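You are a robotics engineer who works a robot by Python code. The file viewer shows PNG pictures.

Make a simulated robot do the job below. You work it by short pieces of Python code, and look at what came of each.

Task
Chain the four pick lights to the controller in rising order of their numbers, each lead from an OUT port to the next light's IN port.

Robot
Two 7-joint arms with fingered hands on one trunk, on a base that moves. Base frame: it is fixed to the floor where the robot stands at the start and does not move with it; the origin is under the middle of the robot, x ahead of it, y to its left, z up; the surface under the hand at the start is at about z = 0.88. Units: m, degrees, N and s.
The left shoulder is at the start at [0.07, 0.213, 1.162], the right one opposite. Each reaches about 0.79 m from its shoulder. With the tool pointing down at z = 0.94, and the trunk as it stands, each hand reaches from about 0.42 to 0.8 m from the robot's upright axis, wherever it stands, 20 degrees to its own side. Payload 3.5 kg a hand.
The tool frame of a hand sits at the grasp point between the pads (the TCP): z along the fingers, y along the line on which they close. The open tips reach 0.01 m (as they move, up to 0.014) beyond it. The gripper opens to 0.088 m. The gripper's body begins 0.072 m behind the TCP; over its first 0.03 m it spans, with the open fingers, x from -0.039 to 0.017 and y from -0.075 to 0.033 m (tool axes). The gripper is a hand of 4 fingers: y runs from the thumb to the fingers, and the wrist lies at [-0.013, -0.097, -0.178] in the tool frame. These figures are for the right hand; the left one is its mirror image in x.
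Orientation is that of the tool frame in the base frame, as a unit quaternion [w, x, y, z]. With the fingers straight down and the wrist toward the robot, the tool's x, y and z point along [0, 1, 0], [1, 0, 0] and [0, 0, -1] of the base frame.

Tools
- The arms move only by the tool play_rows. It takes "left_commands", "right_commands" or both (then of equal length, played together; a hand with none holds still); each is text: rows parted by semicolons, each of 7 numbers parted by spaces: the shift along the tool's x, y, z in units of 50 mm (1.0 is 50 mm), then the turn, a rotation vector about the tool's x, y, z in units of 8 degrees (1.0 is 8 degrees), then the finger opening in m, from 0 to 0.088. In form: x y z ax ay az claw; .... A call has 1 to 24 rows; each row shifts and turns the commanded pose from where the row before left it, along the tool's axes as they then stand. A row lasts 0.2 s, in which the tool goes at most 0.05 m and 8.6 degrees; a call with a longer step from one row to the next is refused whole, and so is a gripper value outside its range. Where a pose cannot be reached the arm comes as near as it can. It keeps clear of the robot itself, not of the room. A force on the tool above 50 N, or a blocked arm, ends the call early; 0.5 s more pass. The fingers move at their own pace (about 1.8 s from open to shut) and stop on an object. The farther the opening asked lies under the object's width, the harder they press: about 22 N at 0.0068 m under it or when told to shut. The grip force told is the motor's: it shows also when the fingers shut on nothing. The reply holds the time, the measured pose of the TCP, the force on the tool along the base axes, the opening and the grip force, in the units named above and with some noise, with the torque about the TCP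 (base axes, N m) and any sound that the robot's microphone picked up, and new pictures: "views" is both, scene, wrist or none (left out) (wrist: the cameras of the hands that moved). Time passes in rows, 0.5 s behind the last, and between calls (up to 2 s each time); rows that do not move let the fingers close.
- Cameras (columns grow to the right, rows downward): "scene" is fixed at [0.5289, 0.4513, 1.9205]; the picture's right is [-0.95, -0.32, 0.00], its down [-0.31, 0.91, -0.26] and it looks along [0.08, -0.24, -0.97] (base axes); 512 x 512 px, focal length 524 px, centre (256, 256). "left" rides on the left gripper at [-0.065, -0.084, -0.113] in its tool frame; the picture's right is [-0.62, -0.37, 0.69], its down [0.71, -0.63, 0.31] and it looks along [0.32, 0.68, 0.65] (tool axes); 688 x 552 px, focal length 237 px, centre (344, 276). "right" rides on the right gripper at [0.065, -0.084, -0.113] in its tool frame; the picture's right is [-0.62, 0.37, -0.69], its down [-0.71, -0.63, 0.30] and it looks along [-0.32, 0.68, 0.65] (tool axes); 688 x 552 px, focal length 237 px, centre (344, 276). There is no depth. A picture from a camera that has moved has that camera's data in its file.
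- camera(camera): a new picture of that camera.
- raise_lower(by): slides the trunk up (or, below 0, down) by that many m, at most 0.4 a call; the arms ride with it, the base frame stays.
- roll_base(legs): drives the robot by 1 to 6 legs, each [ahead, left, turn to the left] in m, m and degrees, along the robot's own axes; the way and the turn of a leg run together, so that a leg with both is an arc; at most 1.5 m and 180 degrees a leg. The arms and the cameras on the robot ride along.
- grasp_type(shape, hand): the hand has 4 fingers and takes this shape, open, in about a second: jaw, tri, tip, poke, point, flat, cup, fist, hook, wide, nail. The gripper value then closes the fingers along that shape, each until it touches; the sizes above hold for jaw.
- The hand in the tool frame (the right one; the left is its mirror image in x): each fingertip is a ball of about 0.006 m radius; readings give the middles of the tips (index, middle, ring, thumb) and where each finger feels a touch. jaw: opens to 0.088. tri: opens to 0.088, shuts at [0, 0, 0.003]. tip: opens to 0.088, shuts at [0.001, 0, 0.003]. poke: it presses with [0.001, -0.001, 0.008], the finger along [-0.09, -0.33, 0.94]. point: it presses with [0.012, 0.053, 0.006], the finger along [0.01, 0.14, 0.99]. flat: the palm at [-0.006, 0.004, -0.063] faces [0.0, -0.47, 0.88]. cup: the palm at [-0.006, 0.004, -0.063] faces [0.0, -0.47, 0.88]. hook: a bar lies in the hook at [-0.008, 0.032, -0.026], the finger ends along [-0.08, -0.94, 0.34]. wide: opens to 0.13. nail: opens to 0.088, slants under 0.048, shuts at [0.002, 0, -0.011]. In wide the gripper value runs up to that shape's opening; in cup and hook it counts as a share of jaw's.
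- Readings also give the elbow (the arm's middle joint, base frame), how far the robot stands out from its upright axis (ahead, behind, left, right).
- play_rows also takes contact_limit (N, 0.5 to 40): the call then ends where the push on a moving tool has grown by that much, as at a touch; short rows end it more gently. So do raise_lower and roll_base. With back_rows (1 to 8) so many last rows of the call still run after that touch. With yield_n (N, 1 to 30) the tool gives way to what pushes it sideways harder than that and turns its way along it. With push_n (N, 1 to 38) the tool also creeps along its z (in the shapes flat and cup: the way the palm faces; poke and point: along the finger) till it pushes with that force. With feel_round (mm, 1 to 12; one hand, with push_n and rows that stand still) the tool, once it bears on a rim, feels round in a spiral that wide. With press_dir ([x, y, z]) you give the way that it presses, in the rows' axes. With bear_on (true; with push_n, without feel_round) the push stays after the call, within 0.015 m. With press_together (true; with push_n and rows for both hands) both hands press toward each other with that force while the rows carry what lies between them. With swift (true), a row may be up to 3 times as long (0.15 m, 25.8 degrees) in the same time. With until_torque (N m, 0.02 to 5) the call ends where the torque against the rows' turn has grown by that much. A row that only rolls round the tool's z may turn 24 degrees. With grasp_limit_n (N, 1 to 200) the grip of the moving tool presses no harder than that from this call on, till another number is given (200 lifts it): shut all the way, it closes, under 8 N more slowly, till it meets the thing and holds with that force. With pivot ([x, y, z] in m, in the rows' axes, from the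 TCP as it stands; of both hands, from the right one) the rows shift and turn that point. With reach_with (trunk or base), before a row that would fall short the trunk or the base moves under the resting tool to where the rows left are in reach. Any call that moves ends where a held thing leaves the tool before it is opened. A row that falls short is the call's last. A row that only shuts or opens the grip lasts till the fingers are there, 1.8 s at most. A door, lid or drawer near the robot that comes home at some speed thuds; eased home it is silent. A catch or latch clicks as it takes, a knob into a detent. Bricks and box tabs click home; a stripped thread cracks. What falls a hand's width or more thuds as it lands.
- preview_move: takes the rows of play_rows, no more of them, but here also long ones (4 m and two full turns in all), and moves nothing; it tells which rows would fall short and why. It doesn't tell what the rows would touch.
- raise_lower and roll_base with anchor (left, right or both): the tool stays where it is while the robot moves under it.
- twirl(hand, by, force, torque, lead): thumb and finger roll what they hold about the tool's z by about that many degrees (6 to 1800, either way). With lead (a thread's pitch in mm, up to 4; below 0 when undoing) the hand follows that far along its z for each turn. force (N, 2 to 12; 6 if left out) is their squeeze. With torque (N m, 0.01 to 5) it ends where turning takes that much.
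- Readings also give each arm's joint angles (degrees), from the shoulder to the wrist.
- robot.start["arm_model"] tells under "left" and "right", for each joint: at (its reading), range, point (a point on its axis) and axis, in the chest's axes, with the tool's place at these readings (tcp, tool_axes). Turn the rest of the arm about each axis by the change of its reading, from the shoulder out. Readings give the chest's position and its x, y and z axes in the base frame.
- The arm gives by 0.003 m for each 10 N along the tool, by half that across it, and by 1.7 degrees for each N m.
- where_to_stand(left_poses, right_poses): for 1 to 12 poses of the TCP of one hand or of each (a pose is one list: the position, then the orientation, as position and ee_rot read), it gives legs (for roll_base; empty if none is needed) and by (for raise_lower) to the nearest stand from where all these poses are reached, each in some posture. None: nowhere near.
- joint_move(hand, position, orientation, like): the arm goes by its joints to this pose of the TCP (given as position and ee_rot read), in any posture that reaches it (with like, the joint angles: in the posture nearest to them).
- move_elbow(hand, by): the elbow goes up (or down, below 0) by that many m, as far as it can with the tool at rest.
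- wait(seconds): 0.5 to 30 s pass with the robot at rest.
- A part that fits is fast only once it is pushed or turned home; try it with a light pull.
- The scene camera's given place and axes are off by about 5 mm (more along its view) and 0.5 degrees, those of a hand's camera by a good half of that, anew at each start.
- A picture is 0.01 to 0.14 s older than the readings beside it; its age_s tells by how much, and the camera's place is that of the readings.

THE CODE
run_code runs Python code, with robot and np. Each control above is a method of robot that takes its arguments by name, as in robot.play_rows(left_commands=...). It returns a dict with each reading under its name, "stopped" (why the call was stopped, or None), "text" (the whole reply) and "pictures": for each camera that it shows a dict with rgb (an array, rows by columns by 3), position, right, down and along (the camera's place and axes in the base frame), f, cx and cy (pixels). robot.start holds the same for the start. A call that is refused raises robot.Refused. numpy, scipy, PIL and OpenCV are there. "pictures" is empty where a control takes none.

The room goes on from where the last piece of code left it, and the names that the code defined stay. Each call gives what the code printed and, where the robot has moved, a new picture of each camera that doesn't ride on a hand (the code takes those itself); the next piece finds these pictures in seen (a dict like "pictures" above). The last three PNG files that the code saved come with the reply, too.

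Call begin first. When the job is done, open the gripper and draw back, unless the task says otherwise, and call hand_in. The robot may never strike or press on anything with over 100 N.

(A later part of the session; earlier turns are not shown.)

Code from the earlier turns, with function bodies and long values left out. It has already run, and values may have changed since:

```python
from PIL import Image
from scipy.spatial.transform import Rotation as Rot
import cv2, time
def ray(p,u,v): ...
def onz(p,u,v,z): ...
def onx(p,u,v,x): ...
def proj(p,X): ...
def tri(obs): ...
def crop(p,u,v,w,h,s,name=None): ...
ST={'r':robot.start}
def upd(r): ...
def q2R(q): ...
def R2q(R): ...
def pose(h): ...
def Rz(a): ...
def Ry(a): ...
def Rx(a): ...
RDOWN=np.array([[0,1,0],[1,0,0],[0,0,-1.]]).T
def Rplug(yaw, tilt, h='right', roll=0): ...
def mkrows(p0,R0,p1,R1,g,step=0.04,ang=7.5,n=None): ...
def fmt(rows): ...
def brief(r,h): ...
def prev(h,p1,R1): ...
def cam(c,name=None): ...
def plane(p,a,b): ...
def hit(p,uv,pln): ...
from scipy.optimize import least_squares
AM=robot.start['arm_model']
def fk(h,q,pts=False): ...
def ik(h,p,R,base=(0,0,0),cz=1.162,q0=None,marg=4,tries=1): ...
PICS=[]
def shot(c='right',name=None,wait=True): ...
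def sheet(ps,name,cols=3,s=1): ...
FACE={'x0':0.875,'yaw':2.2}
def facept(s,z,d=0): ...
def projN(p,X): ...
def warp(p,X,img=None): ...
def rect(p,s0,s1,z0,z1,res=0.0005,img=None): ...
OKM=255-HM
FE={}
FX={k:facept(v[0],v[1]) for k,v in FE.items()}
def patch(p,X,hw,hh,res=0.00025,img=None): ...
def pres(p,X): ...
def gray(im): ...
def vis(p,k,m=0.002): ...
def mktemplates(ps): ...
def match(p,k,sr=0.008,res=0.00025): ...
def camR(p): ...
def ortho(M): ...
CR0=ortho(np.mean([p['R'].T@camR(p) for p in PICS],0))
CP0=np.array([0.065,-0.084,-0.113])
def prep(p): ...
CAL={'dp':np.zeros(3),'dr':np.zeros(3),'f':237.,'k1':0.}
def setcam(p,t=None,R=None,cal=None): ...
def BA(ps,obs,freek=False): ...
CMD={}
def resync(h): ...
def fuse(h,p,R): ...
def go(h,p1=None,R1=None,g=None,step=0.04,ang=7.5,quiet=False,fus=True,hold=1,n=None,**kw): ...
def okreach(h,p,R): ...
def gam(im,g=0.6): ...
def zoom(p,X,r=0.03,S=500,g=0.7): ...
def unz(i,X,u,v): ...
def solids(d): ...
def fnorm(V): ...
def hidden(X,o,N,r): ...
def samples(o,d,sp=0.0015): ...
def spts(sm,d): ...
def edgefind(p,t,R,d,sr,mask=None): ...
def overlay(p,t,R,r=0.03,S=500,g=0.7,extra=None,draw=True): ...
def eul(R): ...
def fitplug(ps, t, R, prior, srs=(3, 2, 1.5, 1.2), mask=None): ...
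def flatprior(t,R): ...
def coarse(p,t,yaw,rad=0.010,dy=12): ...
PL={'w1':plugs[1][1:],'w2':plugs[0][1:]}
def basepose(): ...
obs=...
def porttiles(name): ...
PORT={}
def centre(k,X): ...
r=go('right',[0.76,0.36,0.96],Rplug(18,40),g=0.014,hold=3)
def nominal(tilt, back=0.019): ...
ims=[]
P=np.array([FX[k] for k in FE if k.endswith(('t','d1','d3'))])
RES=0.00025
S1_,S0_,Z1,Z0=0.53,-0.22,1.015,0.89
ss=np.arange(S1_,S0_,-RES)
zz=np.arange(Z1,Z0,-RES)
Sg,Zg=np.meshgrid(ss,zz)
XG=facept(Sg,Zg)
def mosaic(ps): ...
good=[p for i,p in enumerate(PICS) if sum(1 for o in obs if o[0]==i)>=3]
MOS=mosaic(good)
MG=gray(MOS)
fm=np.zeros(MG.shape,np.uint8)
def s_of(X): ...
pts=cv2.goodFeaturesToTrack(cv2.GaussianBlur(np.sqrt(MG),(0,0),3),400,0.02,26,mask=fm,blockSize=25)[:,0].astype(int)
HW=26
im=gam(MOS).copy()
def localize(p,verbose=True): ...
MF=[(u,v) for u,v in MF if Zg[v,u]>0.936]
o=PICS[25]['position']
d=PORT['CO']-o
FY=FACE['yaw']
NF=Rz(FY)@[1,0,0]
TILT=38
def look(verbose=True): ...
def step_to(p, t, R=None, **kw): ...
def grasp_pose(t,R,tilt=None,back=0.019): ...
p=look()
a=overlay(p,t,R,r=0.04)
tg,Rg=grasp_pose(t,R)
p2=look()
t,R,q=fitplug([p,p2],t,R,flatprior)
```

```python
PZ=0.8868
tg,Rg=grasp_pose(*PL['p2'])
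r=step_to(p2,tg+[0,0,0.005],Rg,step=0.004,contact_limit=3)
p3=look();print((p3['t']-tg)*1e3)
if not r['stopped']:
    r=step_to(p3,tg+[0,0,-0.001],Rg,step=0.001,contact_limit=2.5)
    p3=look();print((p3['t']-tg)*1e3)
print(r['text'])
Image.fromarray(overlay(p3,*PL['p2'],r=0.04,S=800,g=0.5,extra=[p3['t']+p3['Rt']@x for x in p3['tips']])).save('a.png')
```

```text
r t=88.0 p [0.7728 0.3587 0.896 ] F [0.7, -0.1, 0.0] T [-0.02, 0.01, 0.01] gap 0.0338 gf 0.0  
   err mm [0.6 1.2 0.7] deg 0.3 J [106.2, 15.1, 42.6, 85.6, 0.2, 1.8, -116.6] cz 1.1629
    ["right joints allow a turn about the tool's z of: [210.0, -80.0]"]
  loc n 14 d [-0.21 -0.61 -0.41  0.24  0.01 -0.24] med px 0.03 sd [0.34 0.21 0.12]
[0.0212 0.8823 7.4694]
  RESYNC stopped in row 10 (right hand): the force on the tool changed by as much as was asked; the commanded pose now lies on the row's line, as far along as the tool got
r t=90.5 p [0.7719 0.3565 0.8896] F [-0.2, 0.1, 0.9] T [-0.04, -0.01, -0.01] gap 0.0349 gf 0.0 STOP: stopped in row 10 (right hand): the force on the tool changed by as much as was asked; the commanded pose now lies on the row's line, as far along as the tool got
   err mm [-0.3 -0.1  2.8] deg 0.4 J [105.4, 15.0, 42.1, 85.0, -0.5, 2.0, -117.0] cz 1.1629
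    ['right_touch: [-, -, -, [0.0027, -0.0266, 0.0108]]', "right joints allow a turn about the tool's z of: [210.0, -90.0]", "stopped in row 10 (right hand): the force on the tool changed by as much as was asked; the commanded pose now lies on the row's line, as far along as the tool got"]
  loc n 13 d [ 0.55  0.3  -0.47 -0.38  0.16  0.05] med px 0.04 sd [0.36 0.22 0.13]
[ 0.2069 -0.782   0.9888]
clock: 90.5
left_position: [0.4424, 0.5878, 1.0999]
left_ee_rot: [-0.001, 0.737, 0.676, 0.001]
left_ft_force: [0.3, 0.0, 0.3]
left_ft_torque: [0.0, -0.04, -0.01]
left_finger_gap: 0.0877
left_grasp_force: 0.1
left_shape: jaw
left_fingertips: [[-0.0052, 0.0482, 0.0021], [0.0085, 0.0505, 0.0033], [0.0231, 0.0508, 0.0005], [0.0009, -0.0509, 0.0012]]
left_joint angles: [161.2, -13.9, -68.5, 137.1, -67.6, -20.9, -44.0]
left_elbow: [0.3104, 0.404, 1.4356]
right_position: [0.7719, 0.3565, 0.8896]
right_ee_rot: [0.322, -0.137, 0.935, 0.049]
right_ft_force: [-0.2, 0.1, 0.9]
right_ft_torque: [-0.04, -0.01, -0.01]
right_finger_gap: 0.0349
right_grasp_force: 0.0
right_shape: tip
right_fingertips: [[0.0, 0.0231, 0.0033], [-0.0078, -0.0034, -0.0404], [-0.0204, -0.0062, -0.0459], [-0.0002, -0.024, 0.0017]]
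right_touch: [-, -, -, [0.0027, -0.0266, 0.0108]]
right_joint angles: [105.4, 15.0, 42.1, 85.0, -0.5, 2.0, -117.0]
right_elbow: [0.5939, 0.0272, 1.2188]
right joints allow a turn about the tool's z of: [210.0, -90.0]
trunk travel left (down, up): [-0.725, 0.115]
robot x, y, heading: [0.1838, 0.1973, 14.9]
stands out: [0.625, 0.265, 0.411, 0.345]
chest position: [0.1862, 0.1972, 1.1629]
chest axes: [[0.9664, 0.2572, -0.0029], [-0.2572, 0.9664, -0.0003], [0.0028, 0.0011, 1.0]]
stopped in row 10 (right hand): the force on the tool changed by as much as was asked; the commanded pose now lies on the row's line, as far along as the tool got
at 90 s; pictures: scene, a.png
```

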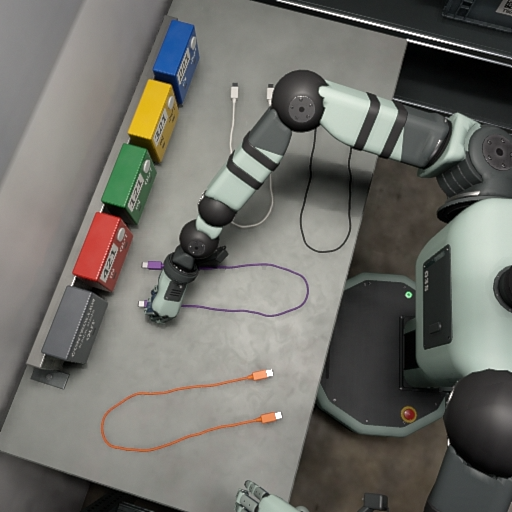

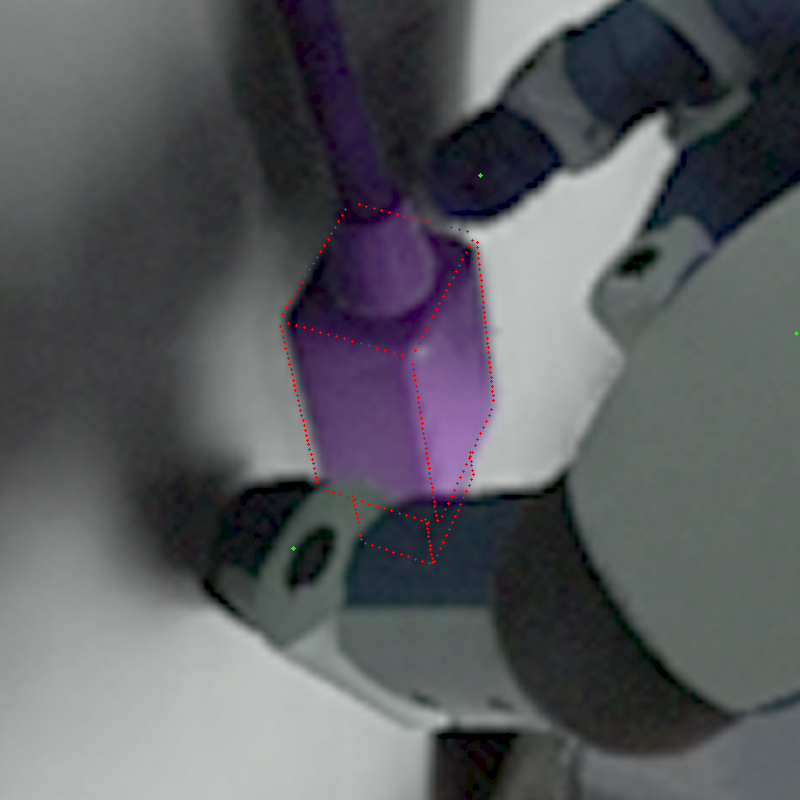

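```python
def touch(r): return r.get('right_touch')
c=CMD['right'];r=go('right',c[0]+[0,0.0007,0.001],fus=False,g=0.022,hold=3);print(r['right_fingertips'])
p4=look();print((p4['t']-tg)*1e3)
r=go('right',g=0.0,fus=False,hold=3);print(r['right_fingertips'])
p5=look();print((p5['t']-tg)*1e3)
def tipsw(p): return [p['t']+p['Rt']@x for x in p['tips'][[0,3]]]
Image.fromarray(np.hstack([overlay(p,*PL['p2'],r=0.035,S=700,g=0.5,extra=tipsw(p)) for p in (p4,p5)])).save('a.png')
```

```text
r t=91.8 p [0.773  0.3583 0.8906] F [0.4, 1.1, -0.7] T [0.0, -0.02, 0.02] gap 0.0199 gf 3.0  
   err mm [1.1 1.1 0. ] deg 0.0 J [105.5, 14.9, 42.2, 85.0, -0.4, 1.9, -116.9] cz 1.1629
    ['right_touch: [[0.0013, 0.0089, 0.0009], -, -, [0.0013, -0.0066, 0.0014]]', "right joints allow a turn about the tool's z of: [210.0, -80.0]"]
[[0.0013, 0.0132, 0.0022], [-0.0065, -0.0028, -0.0449], [-0.021, -0.006, -0.0507], [-0.0003, -0.0128, 0.0009]]
  loc n 13 d [ 0.17 -0.36 -0.94  0.18  0.27 -0.15] med px 0.02 sd [0.35 0.22 0.13]
[0.3933 0.1191 1.7534]
r t=92.9 p [0.7731 0.3582 0.8904] F [-0.1, 0.0, -0.3] T [0.01, 0.02, 0.0] gap 0.0151 gf 22.2  
   err mm [ 1.2  1.  -0.2] deg 0.0 J [105.5, 14.9, 42.2, 85.0, -0.4, 1.9, -116.9] cz 1.1629
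    ['right_touch: [[0.0009, 0.0076, 0.0012], -, -, [0.0009, -0.0084, 0.003]]', "right joints allow a turn about the tool's z of: [210.0, -80.0]"]
[[0.0013, 0.0112, 0.0026], [-0.0073, -0.0029, -0.0487], [-0.0205, -0.0025, -0.0551], [0.0007, -0.0113, 0.0007]]
  loc n 13 d [ 0.2  -0.38 -1.09 -0.05  0.29 -0.15] med px 0.02 sd [0.35 0.22 0.13]
[0.5107 0.049  1.4018]
at 93 s; pictures: scene, a.png
```

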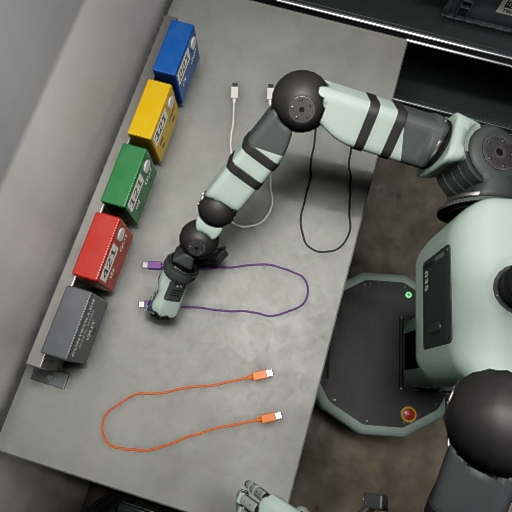

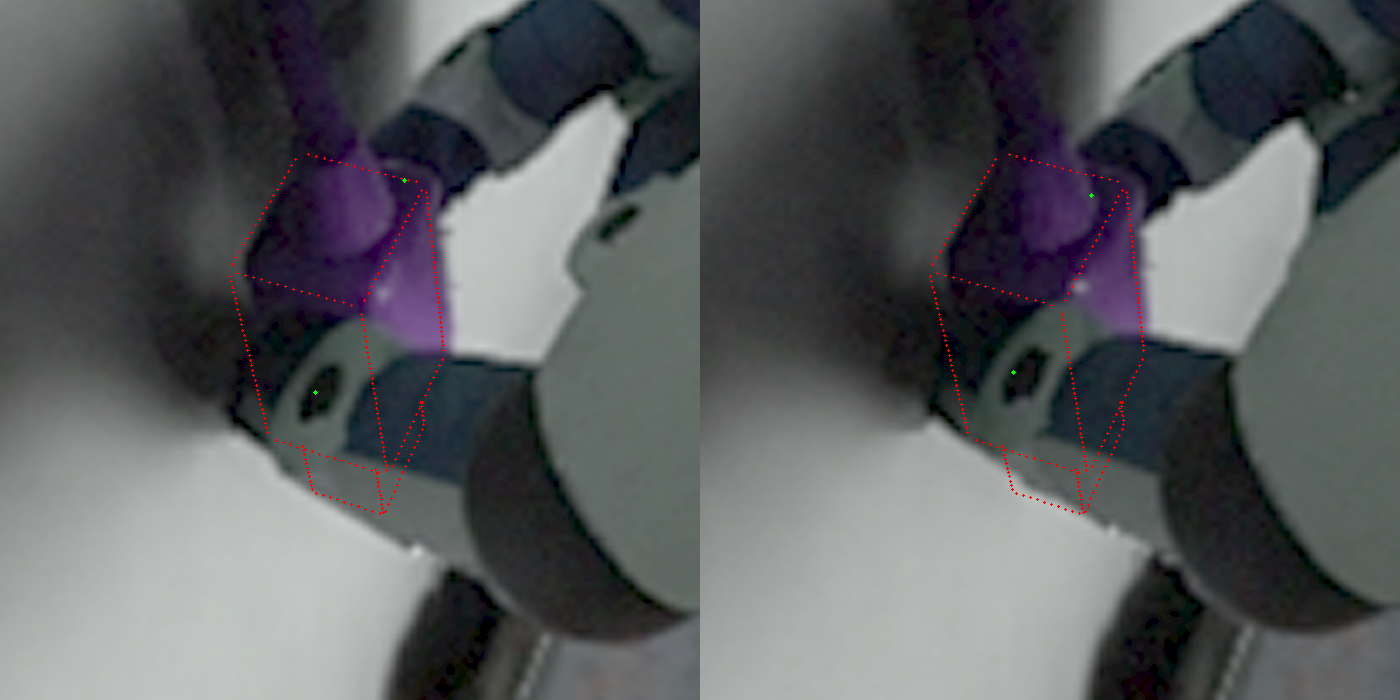

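```python
INH0=(p3['Rt'].T@(PL['p2'][0]-p5['t']),p5['Rt'].T@PL['p2'][1])
c=CMD['right'];go('right',c[0]+[0,0,0.012],step=0.004,fus=False,quiet=True)
r=go('right',c[0]+[0,0,0.032],step=0.008,hold=3);print(r['right_fingertips'])
def avgshot(n=4,loc=True,verbose=True):
    p=shot();acc=p['rgb'].astype(np.float32)
    for i in range(n-1): acc=acc+robot.camera(camera='right')['pictures']['right']['rgb']
    p['rgb']=np.round(acc/n).astype(np.uint8)
    if loc: localize(p,verbose)
    else: prep(p);setcam(p)
    return p
p6=avgshot()
def W(p,inh): return p['t']+p['Rt']@inh[0],p['Rt']@inh[1]
Image.fromarray(np.hstack([overlay(p6,*W(p6,INH0),r=0.03,S=700,g=0.5,extra=tipsw(p6),draw=d) for d in (0,1)])).save('a.png');Image.fromarray(gam(p6['rgb'])).save('b.png')
```

```text
r t=95.9 p [0.773  0.3586 0.9347] F [-0.5, -0.9, -0.6] T [0.01, 0.03, 0.0] gap 0.0151 gf 22.4  
   err mm [1.1 1.4 0.1] deg 0.0 J [111.8, 15.8, 43.0, 88.0, 2.3, -0.2, -113.6] cz 1.1629
    ['right_touch: [[0.0011, 0.0079, 0.0024], -, -, [0.0008, -0.0079, 0.0017]]', "right joints allow a turn about the tool's z of: [250.0, -80.0]"]
[[0.0013, 0.0112, 0.0026], [-0.0073, -0.0029, -0.0487], [-0.0205, -0.0025, -0.0551], [0.0007, -0.0113, 0.0007]]
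  loc n 19 d [-0.19 -0.33 -0.79 -0.21  0.13 -0.13] med px 0.02 sd [0.26 0.15 0.11]
at 96 s; pictures: scene, a.png, b.png
```

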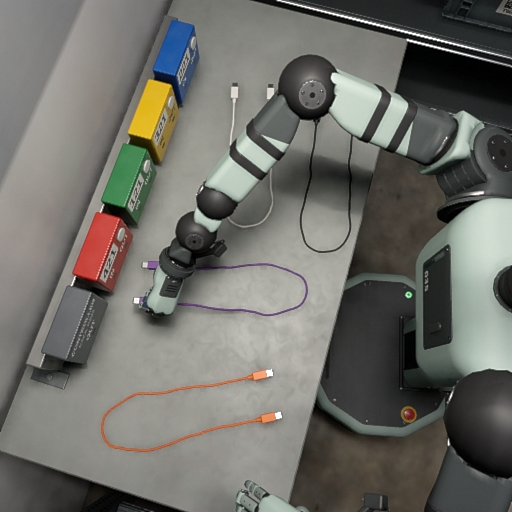

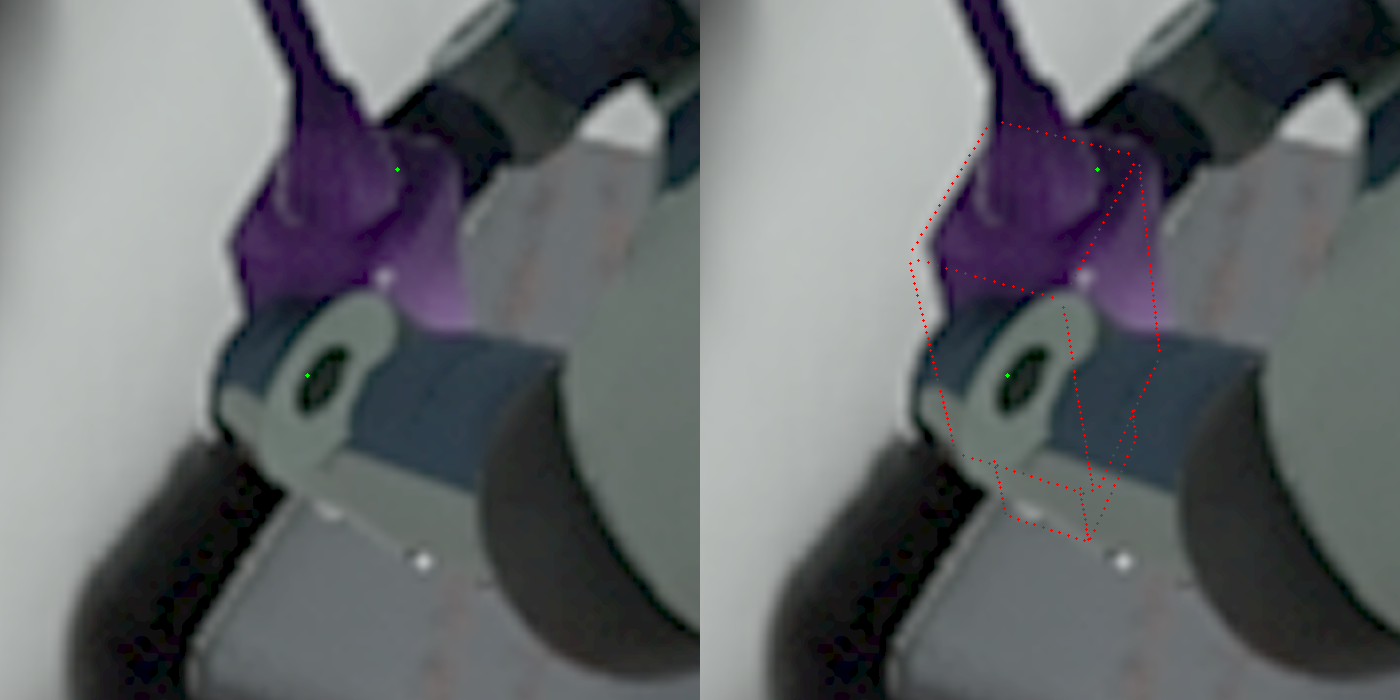

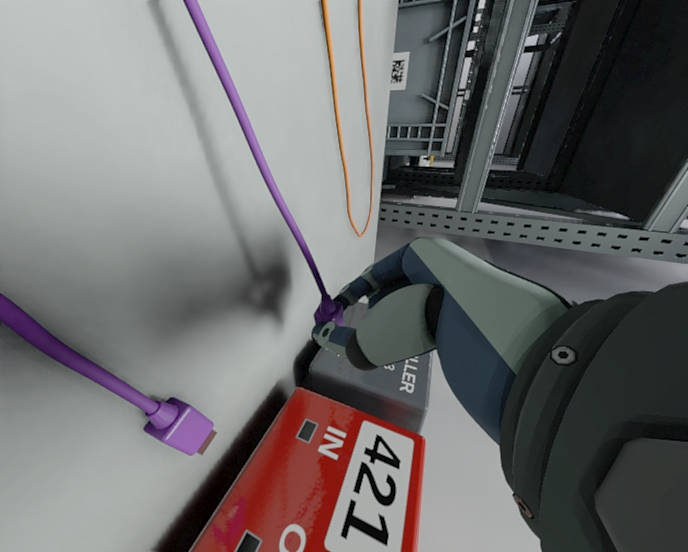

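```python
CRL0=ortho(np.array([[-0.62,-0.37,0.69],[0.71,-0.63,0.31],[0.32,0.68,0.65]]).T)
CRL0=ortho(np.diag([-1,1,1])@CR0@np.diag([-1,1,1]));print(CRL0.T)
CPL0=np.array([-0.065,-0.084,-0.113])
HS=np.array([[-0.008,0.012,-0.03,0.032],[-0.008,-0.02,-0.04,0.032],[-0.008,-0.01,-0.075,0.04],[-0.012,-0.05,-0.11,0.045],[-0.013,-0.08,-0.155,0.045],[-0.013,-0.097,-0.178,0.05],[0.065,-0.084,-0.113,0.028],[0.04,-0.09,-0.145,0.025],[0,0,0,0.02]])
def spheres(h,q,base,cz=1.162,tips=True):
    a,b,P=fk(h,q,True);S=HS.copy() if tips else HS[:-1].copy()
    if h=='left': S[:,0]*=-1
    C=list(S[:,:3]@b.T+a);r=list(S[:,3])
    for t in np.linspace(0,1,6): C.append(P[4]*(1-t)+P[3]*t);r.append(0.06)
    for t in np.linspace(0,1,5): C.append(P[1]*(1-t)+P[3]*t);r.append(0.065)
    Rb=Rz(base[2]);o=np.array([base[0],base[1],cz])+Rb@[0.003,0,0]
    return np.array(C)@Rb.T+o,np.array(r),Rb@a+o,Rb@b
def envclear(C,r):
    s=C[:,1];d=FACE['x0']-0.0457*s-C[:,0]-0.005
    dev=np.linalg.norm(np.c_[np.maximum(d,0),np.maximum(C[:,2]-1.012,0),np.maximum(s-0.54,0)],axis=1)
    tab=np.hypot(np.maximum(C[:,2]-0.88,0),np.maximum(0.41-C[:,0],0))
    return np.c_[dev-r,tab-r,0.97-C[:,0]-r,0.82-C[:,1]-r,C[:,1]+0.52-r]
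def observer(X,qr,base,tries=12,dist=0.12,az=-65,el=22):
    CRr,rr_,_,_=spheres('right',qr,base);rg=np.array(AM['left']['range']);lo=rg[:,0]+10;hi=rg[:,1]-10;out=[]
    want=X-dist*np.array([np.cos(np.radians(az))*np.cos(np.radians(el)),np.sin(np.radians(az))*np.cos(np.radians(el)),-np.sin(np.radians(el))])
    qc=np.array(ST['r']['left_joint angles'])
    def f(q,info=False):
        C,r,a,b=spheres('left',q,base,tips=False);cp=a+b@CPL0;v=(b@CRL0).T@(X-cp);v=v/np.linalg.norm(v)
        uv=np.array([344+237*v[0]/max(v[2],.1),276+237*v[1]/max(v[2],.1)])
        dd=np.linalg.norm(C[:,None]-CRr[None],axis=2)-r[:,None]-rr_[None];ec=envclear(C,r)
        if info: return dict(q=np.round(q),tcp=a,R=b,cam=cp-X,uv=np.round(uv),cl=dd.min().round(3),env=ec.min(0).round(3))
        occ=max(0,min(420-uv[0],uv[1]-200))
        return np.r_[(cp-want)/0.02,np.maximum(0.03-dd.min(1),0)/0.003,np.maximum(0.03-ec,0).ravel()/0.003,max(0,abs(uv[0]-344)-250)/10,max(0,abs(uv[1]-276)-190)/10,occ/10,max(0,.3-v[2])*50,(q-qc)/100]
    for k in range(tries):
        q0=np.clip(qc+(np.random.randn(7)*40 if k else 0),lo+1,hi-1);s=least_squares(f,q0,bounds=(lo,hi),max_nfev=60,x_scale=10)
        out.append((s.cost,f(s.x,True)))
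    out.sort(key=lambda x:x[0]);return out
Xn=PORT['CO']-NF*0.03
e,qr=ik('right',Xn-NF*0.028+[0,0,0.002],Rplug(FY,TILT),basepose());print(e,qr)
np.random.seed(0)
OB=observer(Xn,qr,basepose(),10)
for c,o in OB[:8]: print(round(c,1),{k:v for k,v in o.items() if k!='R'},'z',o['R'][:,2],'y',o['R'][:,1])
```

```text
[[-0.6202 -0.3686  0.6924]
 [ 0.7145 -0.6297  0.3048]
 [ 0.3237  0.6838  0.654 ]]
0.0 [105.  -3.  49.  67.  16.   4. -99.]
2.9 {'q': array([ 99.,   7., -13.,  38., -73.,  24., -93.]), 'tcp': array([0.8651, 0.4677, 1.0625]), 'cam': array([-0.0766,  0.0951,  0.0682]), 'uv': array([594.,  84.]), 'cl': np.float64(0.03), 'env': array([0.029, 0.088, 0.101, 0.127, 0.875])} z [ 0.981  -0.0943 -0.1697] y [-0.0411 -0.9551  0.2935]
4.2 {'q': array([ 92.,  12.,  -0.,  29., -33., -13., -11.]), 'tcp': array([0.8578, 0.5906, 0.9111]), 'cam': array([-0.0879,  0.108 ,  0.069 ]), 'uv': array([596.,  84.]), 'cl': np.float64(0.051), 'env': array([0.029, 0.03 , 0.077, 0.109, 0.875])} z [ 0.3019 -0.1376 -0.9434] y [ 0.9386 -0.1307  0.3194]
4.2 {'q': array([ 93.,  10.,  -8.,  30., -36.,  -9.,  -5.]), 'tcp': array([0.8565, 0.5907, 0.9112]), 'cam': array([-0.089 ,  0.1067,  0.0688]), 'uv': array([596.,  84.]), 'cl': np.float64(0.05), 'env': array([0.029, 0.03 , 0.078, 0.109, 0.875])} z [ 0.3053 -0.1332 -0.9429] y [ 0.9392 -0.1215  0.3212]
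4.3 {'q': array([ 94.,   7., -22.,  32., -40.,   1.,   6.]), 'tcp': array([0.8547, 0.5907, 0.9117]), 'cam': array([-0.0913,  0.1042,  0.0673]), 'uv': array([596.,  84.]), 'cl': np.float64(0.048), 'env': array([0.029, 0.03 , 0.081, 0.113, 0.875])} z [ 0.3213 -0.124  -0.9388] y [ 0.9366 -0.1051  0.3344]
4.3 {'q': array([ 93.,   6., -27.,  31., -41.,   4.,  10.]), 'tcp': array([0.8551, 0.5907, 0.9119]), 'cam': array([-0.0915,  0.1045,  0.0668]), 'uv': array([596.,  84.]), 'cl': np.float64(0.048), 'env': array([0.029, 0.03 , 0.08 , 0.113, 0.875])} z [ 0.3265 -0.1254 -0.9368] y [ 0.9343 -0.1072  0.34  ]
8.8 {'q': array([105.,  36.,  34.,  81., -19., -53.,  92.]), 'tcp': array([0.6679, 0.416 , 0.9545]), 'cam': array([-0.1071,  0.1064,  0.0856]), 'uv': array([596.,  90.]), 'cl': np.float64(0.029), 'env': array([0.1  , 0.029, 0.227, 0.116, 0.875])} z [ 0.2495 -0.9631  0.1008] y [-0.1534 -0.1421 -0.9779]
9.4 {'q': array([  85.,   17.,   39.,   22.,  -74., -102., -162.]), 'tcp': array([0.69  , 0.4855, 0.9272]), 'cam': array([-0.0718,  0.1631,  0.0725]), 'uv': array([596., 468.]), 'cl': np.float64(0.028), 'env': array([0.085, 0.029, 0.192, 0.114, 0.875])} z [ 0.3441 -0.7613 -0.5496] y [-0.806   0.0607 -0.5888]
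11.5 {'q': array([  98.,   20.,   15.,   43.,  -73.,  -76., -161.]), 'tcp': array([0.6794, 0.4729, 0.938 ]), 'cam': array([-0.0989,  0.1652,  0.067 ]), 'uv': array([597., 470.]), 'cl': np.float64(0.028), 'env': array([0.108, 0.041, 0.219, 0.1  , 0.875])} z [ 0.4274 -0.7463 -0.5103] y [-0.8447 -0.1286 -0.5196]
at 96 s; pictures: none, as the robot has not moved
```

```python
CALS={'right':CAL,'left':{'dp':np.zeros(3),'dr':np.zeros(3),'f':237.1,'k1':0.}}
MNT={'right':(CR0,CP0),'left':(CRL0,CPL0)}
OKL=OKM[:,::-1].copy()
def prep(p):
    if 'Rm' in p: return
    cr,cp=MNT[p['hand']]
    Rc=ortho(camR(p))@cr.T;tc=p['position']-Rc@cp
    p['Rm']=ortho(Rc+p['R']);p['tm']=(tc+p['tcp'])/2;p['tc']=tc
    if p['hand']=='left': p['ok']=OKL
def setcam(p,t=None,R=None,cal=None):
    cal=cal or CALS[p['hand']];cr,cp=MNT[p['hand']];t=p['tm'] if t is None else t;R=p['Rm'] if R is None else R
    Rc=R@Rot.from_rotvec(cal['dr']).as_matrix()@cr
    p['position']=t+R@(cp+cal['dp']);p['right'],p['down'],p['along']=Rc.T;p['f']=cal['f'];p['k1']=cal['k1'];p['t']=t;p['Rt']=R
r=upd(robot.grasp_type(shape='fist',hand='left'));print(r['left_fingertips'],r['left_finger_gap'])
ROBS=OB[2][1]['R'];print(eul(ROBS@RDOWN.T))
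LP=[]
for pos,R in [([0.62,0.60,1.05],Rz(-30)@Ry(-20)@RDOWN),([0.72,0.60,1.0],Rz(-45)@Ry(-30)@RDOWN),([0.76,0.60,0.99],Rz(-25)@Ry(-35)@RDOWN),([0.76,0.60,0.97],ROBS)]:
    if not okreach('left',pos,R): continue
    r=go('left',pos,R,hold=3)
    if r['stopped']: break
    p=shot('left');prep(p);setcam(p);LP.append(p);print(p['R'].T@(p['tc']-p['tcp'])*1e3,r['left_fingertips'])
sheet(LP,'a.png',2)
```

```text
[[-0.0053, -0.0054, -0.0475], [0.0077, -0.006, -0.0458], [0.021, -0.0095, -0.0457], [-0.0173, 0.0179, -0.0168]] 0.0001
[ -7.4 -18.7  -5.3]
l t=100.0 p [0.6186 0.6032 1.0492] F [-0.8, 0.4, -0.4] T [-0.04, 0.01, -0.01] gap 0.0001 gf 0.0  
   err mm [-1.4  3.2 -0.8] deg 0.4 J [141.5, 15.8, -37.2, 100.7, -70.1, -8.6, -49.6] cz 1.1627
    ['right_touch: [[0.0009, 0.0083, 0.0023], -, -, [0.0019, -0.0083, 0.0013]]', "left joints allow a turn about the tool's z of: [70.0, -80.0]"]
[-2.1816  0.253  -1.3639] [[-0.0038, -0.0057, -0.0482], [0.0081, -0.0062, -0.0486], [0.021, -0.008, -0.0534], [-0.0177, 0.0146, -0.0165]]
l t=102.1 p [0.7193 0.5988 1.0014] F [0.2, 0.1, 0.4] T [-0.01, 0.02, -0.01] gap 0.0001 gf 0.1  
   err mm [-0.7 -1.2  1.4] deg 0.3 J [109.9, 31.8, -2.2, 53.9, -70.5, -25.1, -41.6] cz 1.1664
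    ['right_touch: [[0.0012, 0.0085, 0.0013], -, -, [0.0011, -0.0077, 0.0022]]', "left joints allow a turn about the tool's z of: [10.0, -210.0]"]
[-0.8397  1.6941 -1.1955] [[-0.0038, -0.0057, -0.0482], [0.0081, -0.0062, -0.0486], [0.021, -0.008, -0.0534], [-0.0177, 0.0146, -0.0165]]
l t=103.3 p [0.7608 0.5991 0.9912] F [0.4, -0.4, 1.2] T [0.01, 0.02, -0.02] gap 0.0001 gf 0.1  
   err mm [ 0.8 -0.9  1.2] deg 0.3 J [115.6, 27.5, -4.9, 71.8, -56.5, 1.0, -46.8] cz 1.1664
    ['right_touch: [[0.0005, 0.008, 0.0019], -, -, [0.0009, -0.0074, 0.0021]]', "left joints allow a turn about the tool's z of: [30.0, -190.0]"]
[-1.2955  1.6845  1.0826] [[-0.0038, -0.0057, -0.0482], [0.0081, -0.0062, -0.0486], [0.021, -0.008, -0.0534], [-0.0177, 0.0146, -0.0165]]
l t=105.6 p [0.7602 0.5988 0.9712] F [0.3, 0.8, -0.4] T [-0.02, 0.0, 0.01] gap 0.0001 gf 0.0  
   err mm [ 0.2 -1.2  1.2] deg 0.2 J [124.1, 18.1, -6.8, 81.3, -33.6, 2.5, -29.6] cz 1.1664
    ['right_touch: [[0.0013, 0.0091, 0.0019], -, -, [0.0001, -0.0069, 0.0017]]', "left joints allow a turn about the tool's z of: [60.0, -140.0]"]
[-1.2574  0.6764  0.7477] [[-0.0038, -0.0057, -0.0482], [0.0081, -0.0062, -0.0486], [0.021, -0.008, -0.0534], [-0.0177, 0.0146, -0.0165]]
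at 106 s; pictures: scene, a.png
```

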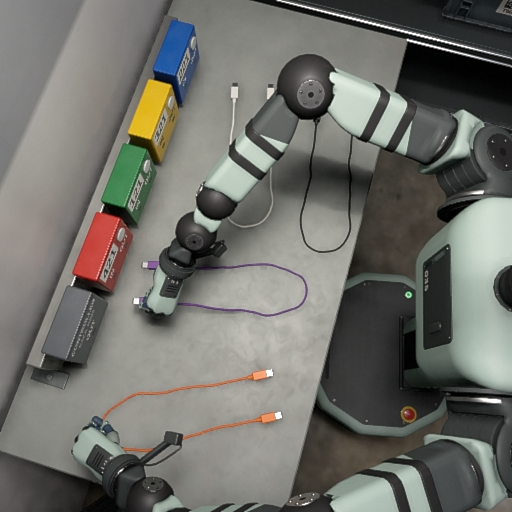

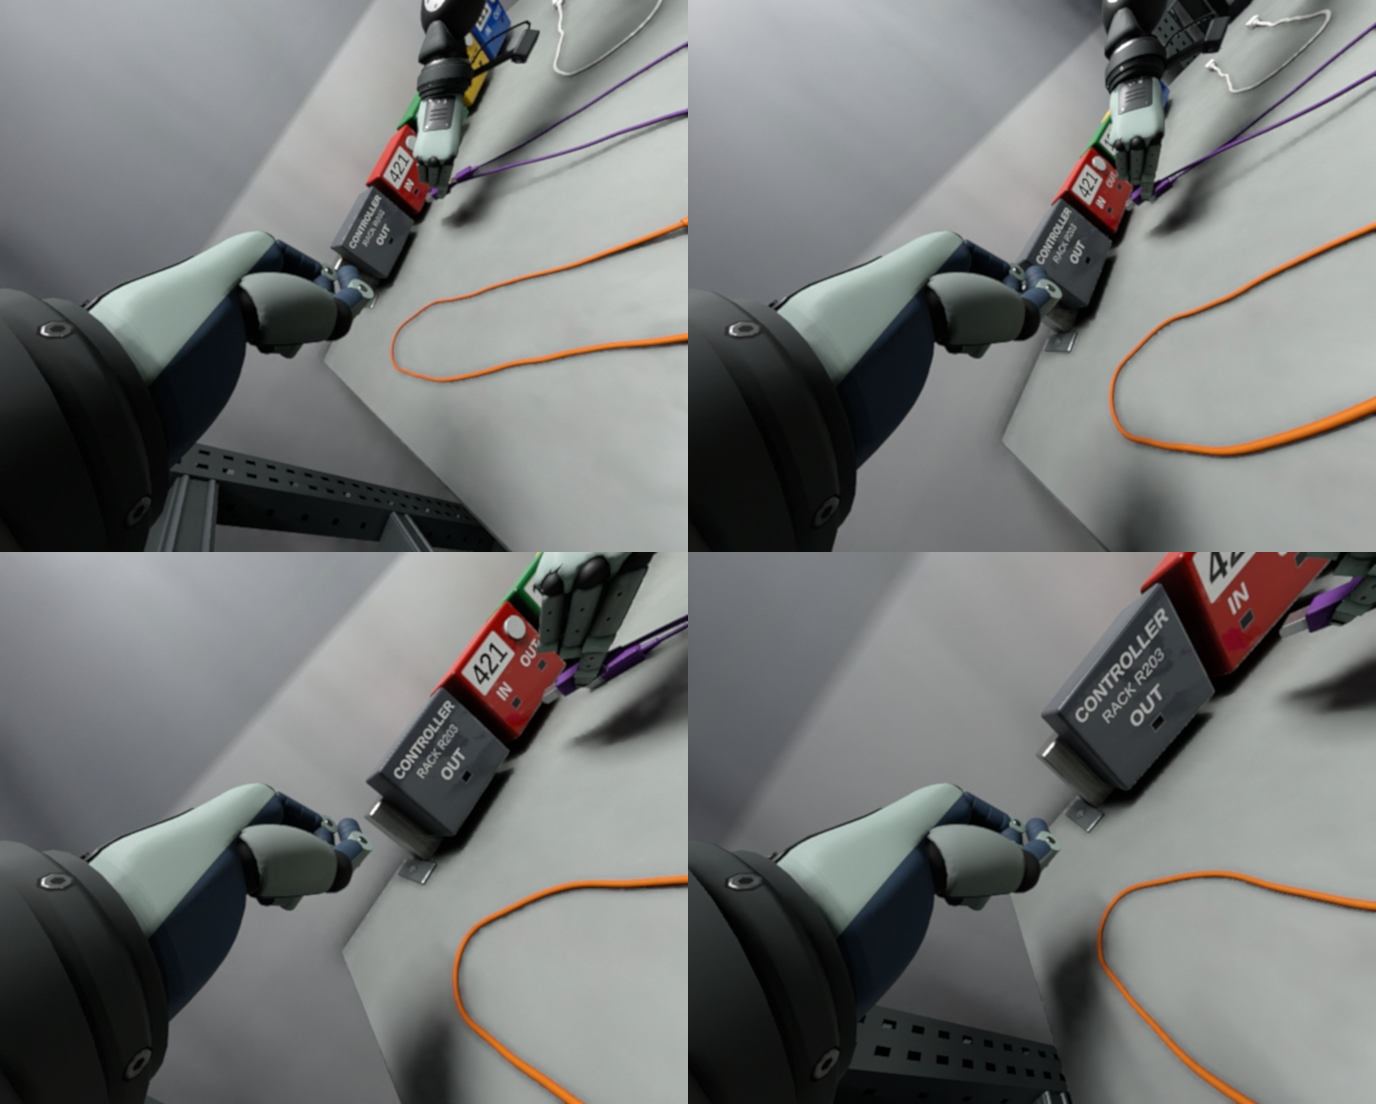

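```python
def feats(p,sr,thr=0.75,minres=0.45):
    ob=[];ok=p.get('ok',OKM)
    for u,v in MF:
        X=XG[v,u]
        if (X-p['position'])@p['along']<0.02: continue
        uv=projN(p,X)
        if not(0<uv[0]<688 and 0<uv[1]<552): continue
        pr=pres(p,X)
        if min(pr)<minres: continue
        if patch(p,X,HW*RES+.001,HW*RES+.001,0.001,ok)[0].min()<200: continue
        im,e=patch(p,X,(HW+sr)*RES,(HW+sr)*RES)
        c=cv2.matchTemplate(gray(im),(MG if p['hand']=='right' else MGB)[v-HW:v+HW+1,u-HW:u+HW+1],cv2.TM_CCOEFF_NORMED)
        j,i=np.unravel_index(c.argmax(),c.shape)
        if c.max()<thr or i in(0,c.shape[1]-1) or j in (0,c.shape[0]-1): continue
        di=0.5*(c[j,i-1]-c[j,i+1])/(c[j,i-1]-2*c[j,i]+c[j,i+1]);dj=0.5*(c[j-1,i]-c[j+1,i])/(c[j-1,i]-2*c[j,i]+c[j+1,i])
        ob.append((X,projN(p,X+(i+di-sr)*RES*e+np.array([0,0,-(j+dj-sr)*RES]))))
    return np.array([o[0] for o in ob]),np.array([o[1] for o in ob])
MGB=cv2.GaussianBlur(MG,(0,0),3)
def rob(e): return np.sign(e)*np.sqrt(np.log1p(e*e)+1e-12)
def localize(p,verbose=True):
    prep(p);setcam(p)
    for sr in (20,6):
        X,UV=feats(p,sr);n=len(X)
        if n<3:
            setcam(p);p['nloc']=0
            if verbose: print('  loc: too few',n)
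            return p
        def f(d):
            setcam(p,p['tm']+d[:3]/1e3,Rot.from_rotvec(d[3:]/1e3).as_matrix()@p['Rm'])
            return np.r_[rob(((projN(p,X)-UV)/0.2).ravel()),d[:3]/0.7,d[3:]/1.3]
        s=least_squares(f,np.full(6,0.01));f(s.x)
    p['nloc']=n
    if verbose: print('  loc',p['hand'][0],'n',n,'d',np.round(s.x,2),'med px %.2f'%(np.median(abs(s.fun[:2*n]))*.2),'sd',np.round(np.sqrt(np.diag(np.linalg.inv(s.jac.T@s.jac)))[:3],2))
    return p
def hand_for(inh,t,R):
    Rh=R@inh[1].T;return t-Rh@inh[0],Rh
INH=INH0
th,Rh=hand_for(INH,PORT['CO']-NF*0.045,Rz(FY))
if okreach('right',th,Rh): go('right',th,Rh,step=0.015,hold=2)
for pos,R in [([0.80,0.60,0.96],Rz(-20)@Ry(-28)@RDOWN),([0.83,0.595,0.94],Rz(-14)@Ry(-24)@RDOWN)]:
    if okreach('left',pos,R):
        go('left',pos,R,hold=3,step=0.015);p=shot('left');prep(p);setcam(p);LP.append(p)
for sr in (30,12,6):
    FF=[feats(p,sr,0.7) for p in LP];print([len(x[0]) for x in FF])
    c0=dict(CALS['left'])
    def f(x):
        CALS['left'].update(dp=x[:3]/1e3,dr=x[3:6]/1e3);res=[x[:3]/3,x[3:6]/5]
        for p,d,(X,UV) in zip(LP,x[6:].reshape(-1,6),FF):
            setcam(p,p['tm']+d[:3]/1e3,Rot.from_rotvec(d[3:]/1e3).as_matrix()@p['Rm']);res+=[d[:3]/0.7,d[3:]/1.3]
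            if len(X): res.append(rob(((projN(p,X)-UV)/(0.3 if sr<20 else 1)).ravel()))
        return np.concatenate(res)
    s=least_squares(f,np.r_[c0['dp']*1e3,c0['dr']*1e3,np.zeros(6*len(LP))]+0.01);f(s.x);print(s.x[:6],np.median(abs(s.fun)))
print(s.x[6:].reshape(-1,6))
pr_=avgshot();pl_=localize(shot('left'))
Image.fromarray(np.hstack([overlay(p,*W(pr_,INH),r=0.04,S=700,g=0.7) for p in (pr_,pl_)])).save('a.png');Image.fromarray(pl_['rgb']).save('b.png')
```

```text
r t=107.5 p [0.7881 0.4432 0.9309] F [-0.1, -0.1, 0.0] T [0.01, -0.01, 0.02] gap 0.0152 gf 21.9  
   err mm [ 1.4 -0.7 -0.4] deg 0.2 J [106.4, -2.3, 47.9, 70.3, 15.3, 6.6, -96.9] cz 1.1664
    ['right_touch: [[0.001, 0.0079, 0.0021], -, -, [0.0001, -0.0071, 0.0005]]', "right joints allow a turn about the tool's z of: [120.0, -50.0]"]
l t=108.8 p [0.8007 0.6002 0.961 ] F [0.5, -1.1, 0.2] T [0.01, 0.01, 0.0] gap 0.0001 gf 0.0  
   err mm [0.7 0.2 1. ] deg 0.1 J [110.5, 21.1, -2.5, 62.3, -45.2, 0.0, -37.0] cz 1.1664
    ['right_touch: [[0.0011, 0.0079, 0.0019], -, -, [-0.0002, -0.0068, 0.0015]]', "left joints allow a turn about the tool's z of: [20.0, -130.0]"]
l t=110.0 p [0.8293 0.5939 0.9397] F [-0.4, 0.3, -0.2] T [0.01, 0.01, 0.02] gap 0.0001 gf 0.0  
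   err mm [-0.7 -1.1 -0.3] deg 0.3 J [107.0, 16.4, 0.0, 56.9, -34.9, 0.3, -30.1] cz 1.1664
    ['right_touch: [[0.0006, 0.0089, 0.0025], -, -, [0.0011, -0.0074, 0.0008]]', "left joints allow a turn about the tool's z of: [20.0, -100.0]"]
[54, 7, 16, 15, 11, 8]
[ 6.3817 -2.8715 -2.5865  5.2736 -1.4486  2.5095] 0.28060747199657643
[54, 35, 34, 33, 23, 5]
[4.7302 0.7068 2.1176 1.838  5.4123 2.3805] 0.23544460023003022
[54, 38, 60, 41, 33, 1]
[5.3796 1.2974 2.1985 2.2879 4.7068 2.6824] 0.18090740817156442
[[-0.8254 -0.0134 -0.3312  0.6025  0.4247 -1.2189]
 [-0.0863  0.862  -0.4856  0.3208  0.1417 -0.1777]
 [ 0.0036 -0.0032  0.2942  0.0881 -0.2862  0.2179]
 [ 0.5947  0.3508  0.1812 -0.5222 -0.2203  0.5684]
 [ 0.9439 -0.378   0.2532 -0.0812 -0.2549  0.6676]
 [-0.1395 -0.1906 -0.0233  0.0451 -0.0229 -0.0826]]
  loc r n 13 d [-0.93  0.28  0.68 -0.01 -0.32  0.14] med px 0.04 sd [0.4  0.18 0.1 ]
  loc l n 27 d [ 1.14  0.13 -0.01 -1.07 -0.14  0.19] med px 0.03 sd [0.27 0.12 0.12]
at 110 s; pictures: scene, a.png, b.png
```

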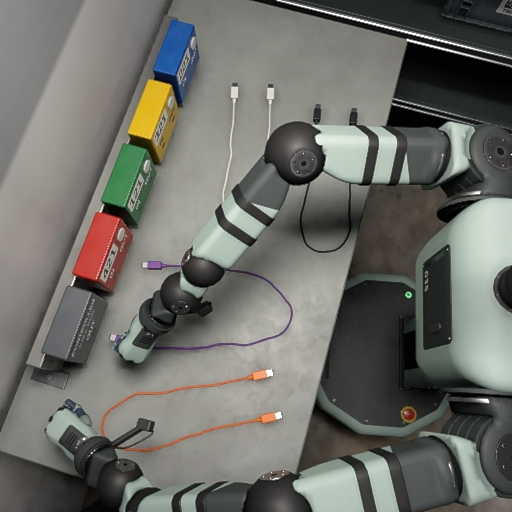

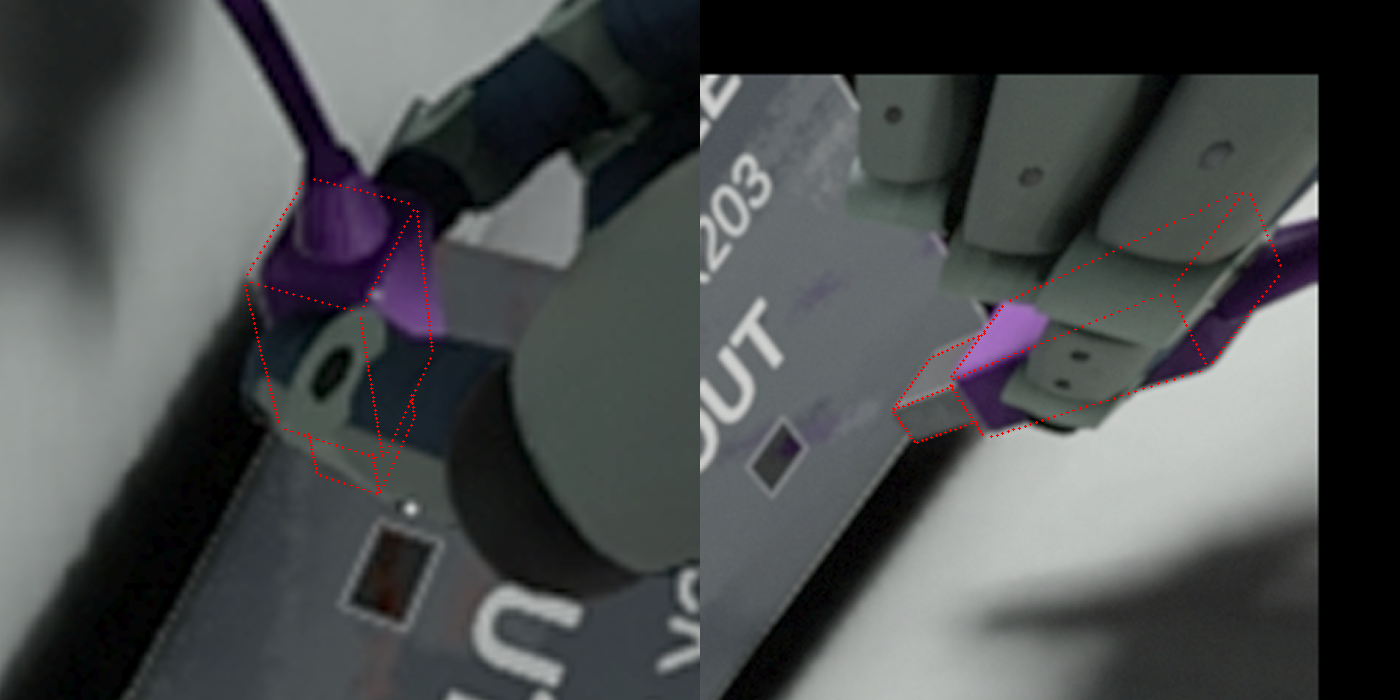

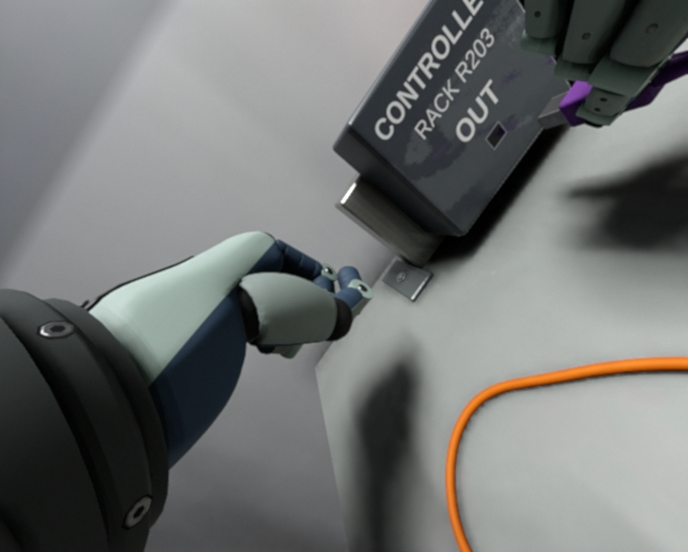

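```python
M=zoom(pr_,W(pr_,INH)[0]+W(pr_,INH)[1]@[-0.008,0,0],0.04,700)[1]
poly=np.array([(225,345),(262,312),(330,300),(375,303),(395,322),(445,328),(520,340),(560,250),(700,200),(700,700),(200,700)],float)
THUMB=np.full((552,688),255,np.uint8);cv2.fillPoly(THUMB,[np.round((poly-M[:,2])/M[0,0]).astype(np.int32)],0)
def setpm(p,t,R,xb=-0.005):
    if p['hand']=='right': p['pm']=THUMB
    else:
        pts=np.array([[x,y*a,z*b] for x,a,b in ((xb,.008,.007),(0,.008,.007),(0.0135,.006,.0045)) for y in(-1,1) for z in(-1,1)])
        m=np.zeros((552,688),np.uint8);cv2.fillConvexPoly(m,cv2.convexHull(np.round(projN(p,pts@R.T+t)).astype(np.int32)),255);p['pm']=cv2.dilate(m,np.ones((3,3),np.uint8))
_ef=edgefind
def edgefind(p,t,R,d,sr,mask=None):
    return _ef(p,t,R,d,sr,p.get('pm') if mask is None else mask)
def fit_held(pr,pls,inh,srs=(3,2,1.5,1.2),sd=(0.002,0.0005,0.002,5)):
    t0,R0=W(pr,inh)
    for p in [pr]+pls: setpm(p,t0,R0)
    mid=pr['t']+pr['Rt']@((pr['tips'][0]+pr['tips'][3])/2)
    def prior(t,R):
        c=t+R@(R0.T@(mid-t0));d=R0.T@(c-mid);y=(R.T@(mid-t))[1]
        return np.r_[d[0]/sd[0],y/sd[1],d[2]/sd[2],Rot.from_matrix(R0.T@R).as_rotvec(degrees=True)/sd[3]]
    t,R,q=fitplug([pr]+pls,t0,R0,prior,srs)
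    inh2=(pr['Rt'].T@(t-pr['t']),pr['Rt'].T@R)
    print('  held: pinch in plug',np.round(R.T@(mid-t)*1e3,1),'ypr',eul(R),'tip change',np.round(R0.T@(t+R@[.013,0,0]-t0-R0@[.013,0,0])*1e3,2),'rot change',np.round(Rot.from_matrix(R0.T@R).as_rotvec(degrees=True),1),q)
    return inh2
IR=fit_held(pr_,[],INH)
I2=fit_held(pr_,[pl_],INH)
Image.fromarray(np.vstack([np.hstack([overlay(p,*W(pr_,I),r=0.028,S=600,g=0.6) for p in (pr_,pl_)]) for I in (IR,I2)])).save('a.png')
Ml=zoom(pl_,W(pr_,INH)[0]+W(pr_,INH)[1]@[-0.008,0,0],0.04,700)[1]
t,R=W(pr_,I2)
for uv,xt in [((150,185),-0.030),((150,210),-0.030),((160,90),-0.032),((242,290),-0.016),((305,398),-0.007)]:
    u,v=(np.array(uv)-Ml[:,2])/Ml[0,0];X=hit(pl_,(u,v),(pr_['t']+pr_['Rt']@[xt,0,0],pr_['Rt'][:,0]));X2=hit(pl_,(u,v),(pr_['t']+pr_['Rt']@[0,0.028,0],pr_['Rt'][:,1]));print(uv,pr_['Rt'].T@(X-pr_['t']),R.T@(X-t),R.T@(X2-t))
```

```text
held: pinch in plug [-18.5  -0.3   0.1] ypr [ 1.4 -2.6 -2.6] tip change [-1.52 -0.46  3.  ] rot change [-2.5 -2.5 -1.2] (42, 0.14)
  held: pinch in plug [-18.2  -0.3   0.1] ypr [ 6.1 -0.3 -3.6] tip change [-1.87  2.12  1.65] rot change [-3.4 -0.3  3.5] (101, 0.24)
(150, 185) [-0.03    0.0229 -0.0325] [-0.0134  0.0197  0.0474] [-0.0174  0.025   0.0494]
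(150, 210) [-0.03    0.022  -0.0288] [-0.0111  0.0189  0.0445] [-0.016   0.0251  0.0469]
(160, 90) [-0.032   0.0193 -0.04  ] [-0.0166  0.0159  0.0544] [-0.023   0.0249  0.057 ]
(242, 290) [-0.016   0.025  -0.0213] [-0.0174  0.0232  0.0302] [-0.0197  0.0262  0.0319]
(305, 398) [-0.007   0.0157  0.0033] [-0.0099  0.015   0.0047] [-0.0193  0.0273  0.0139]
at 110 s; pictures: a.png
```

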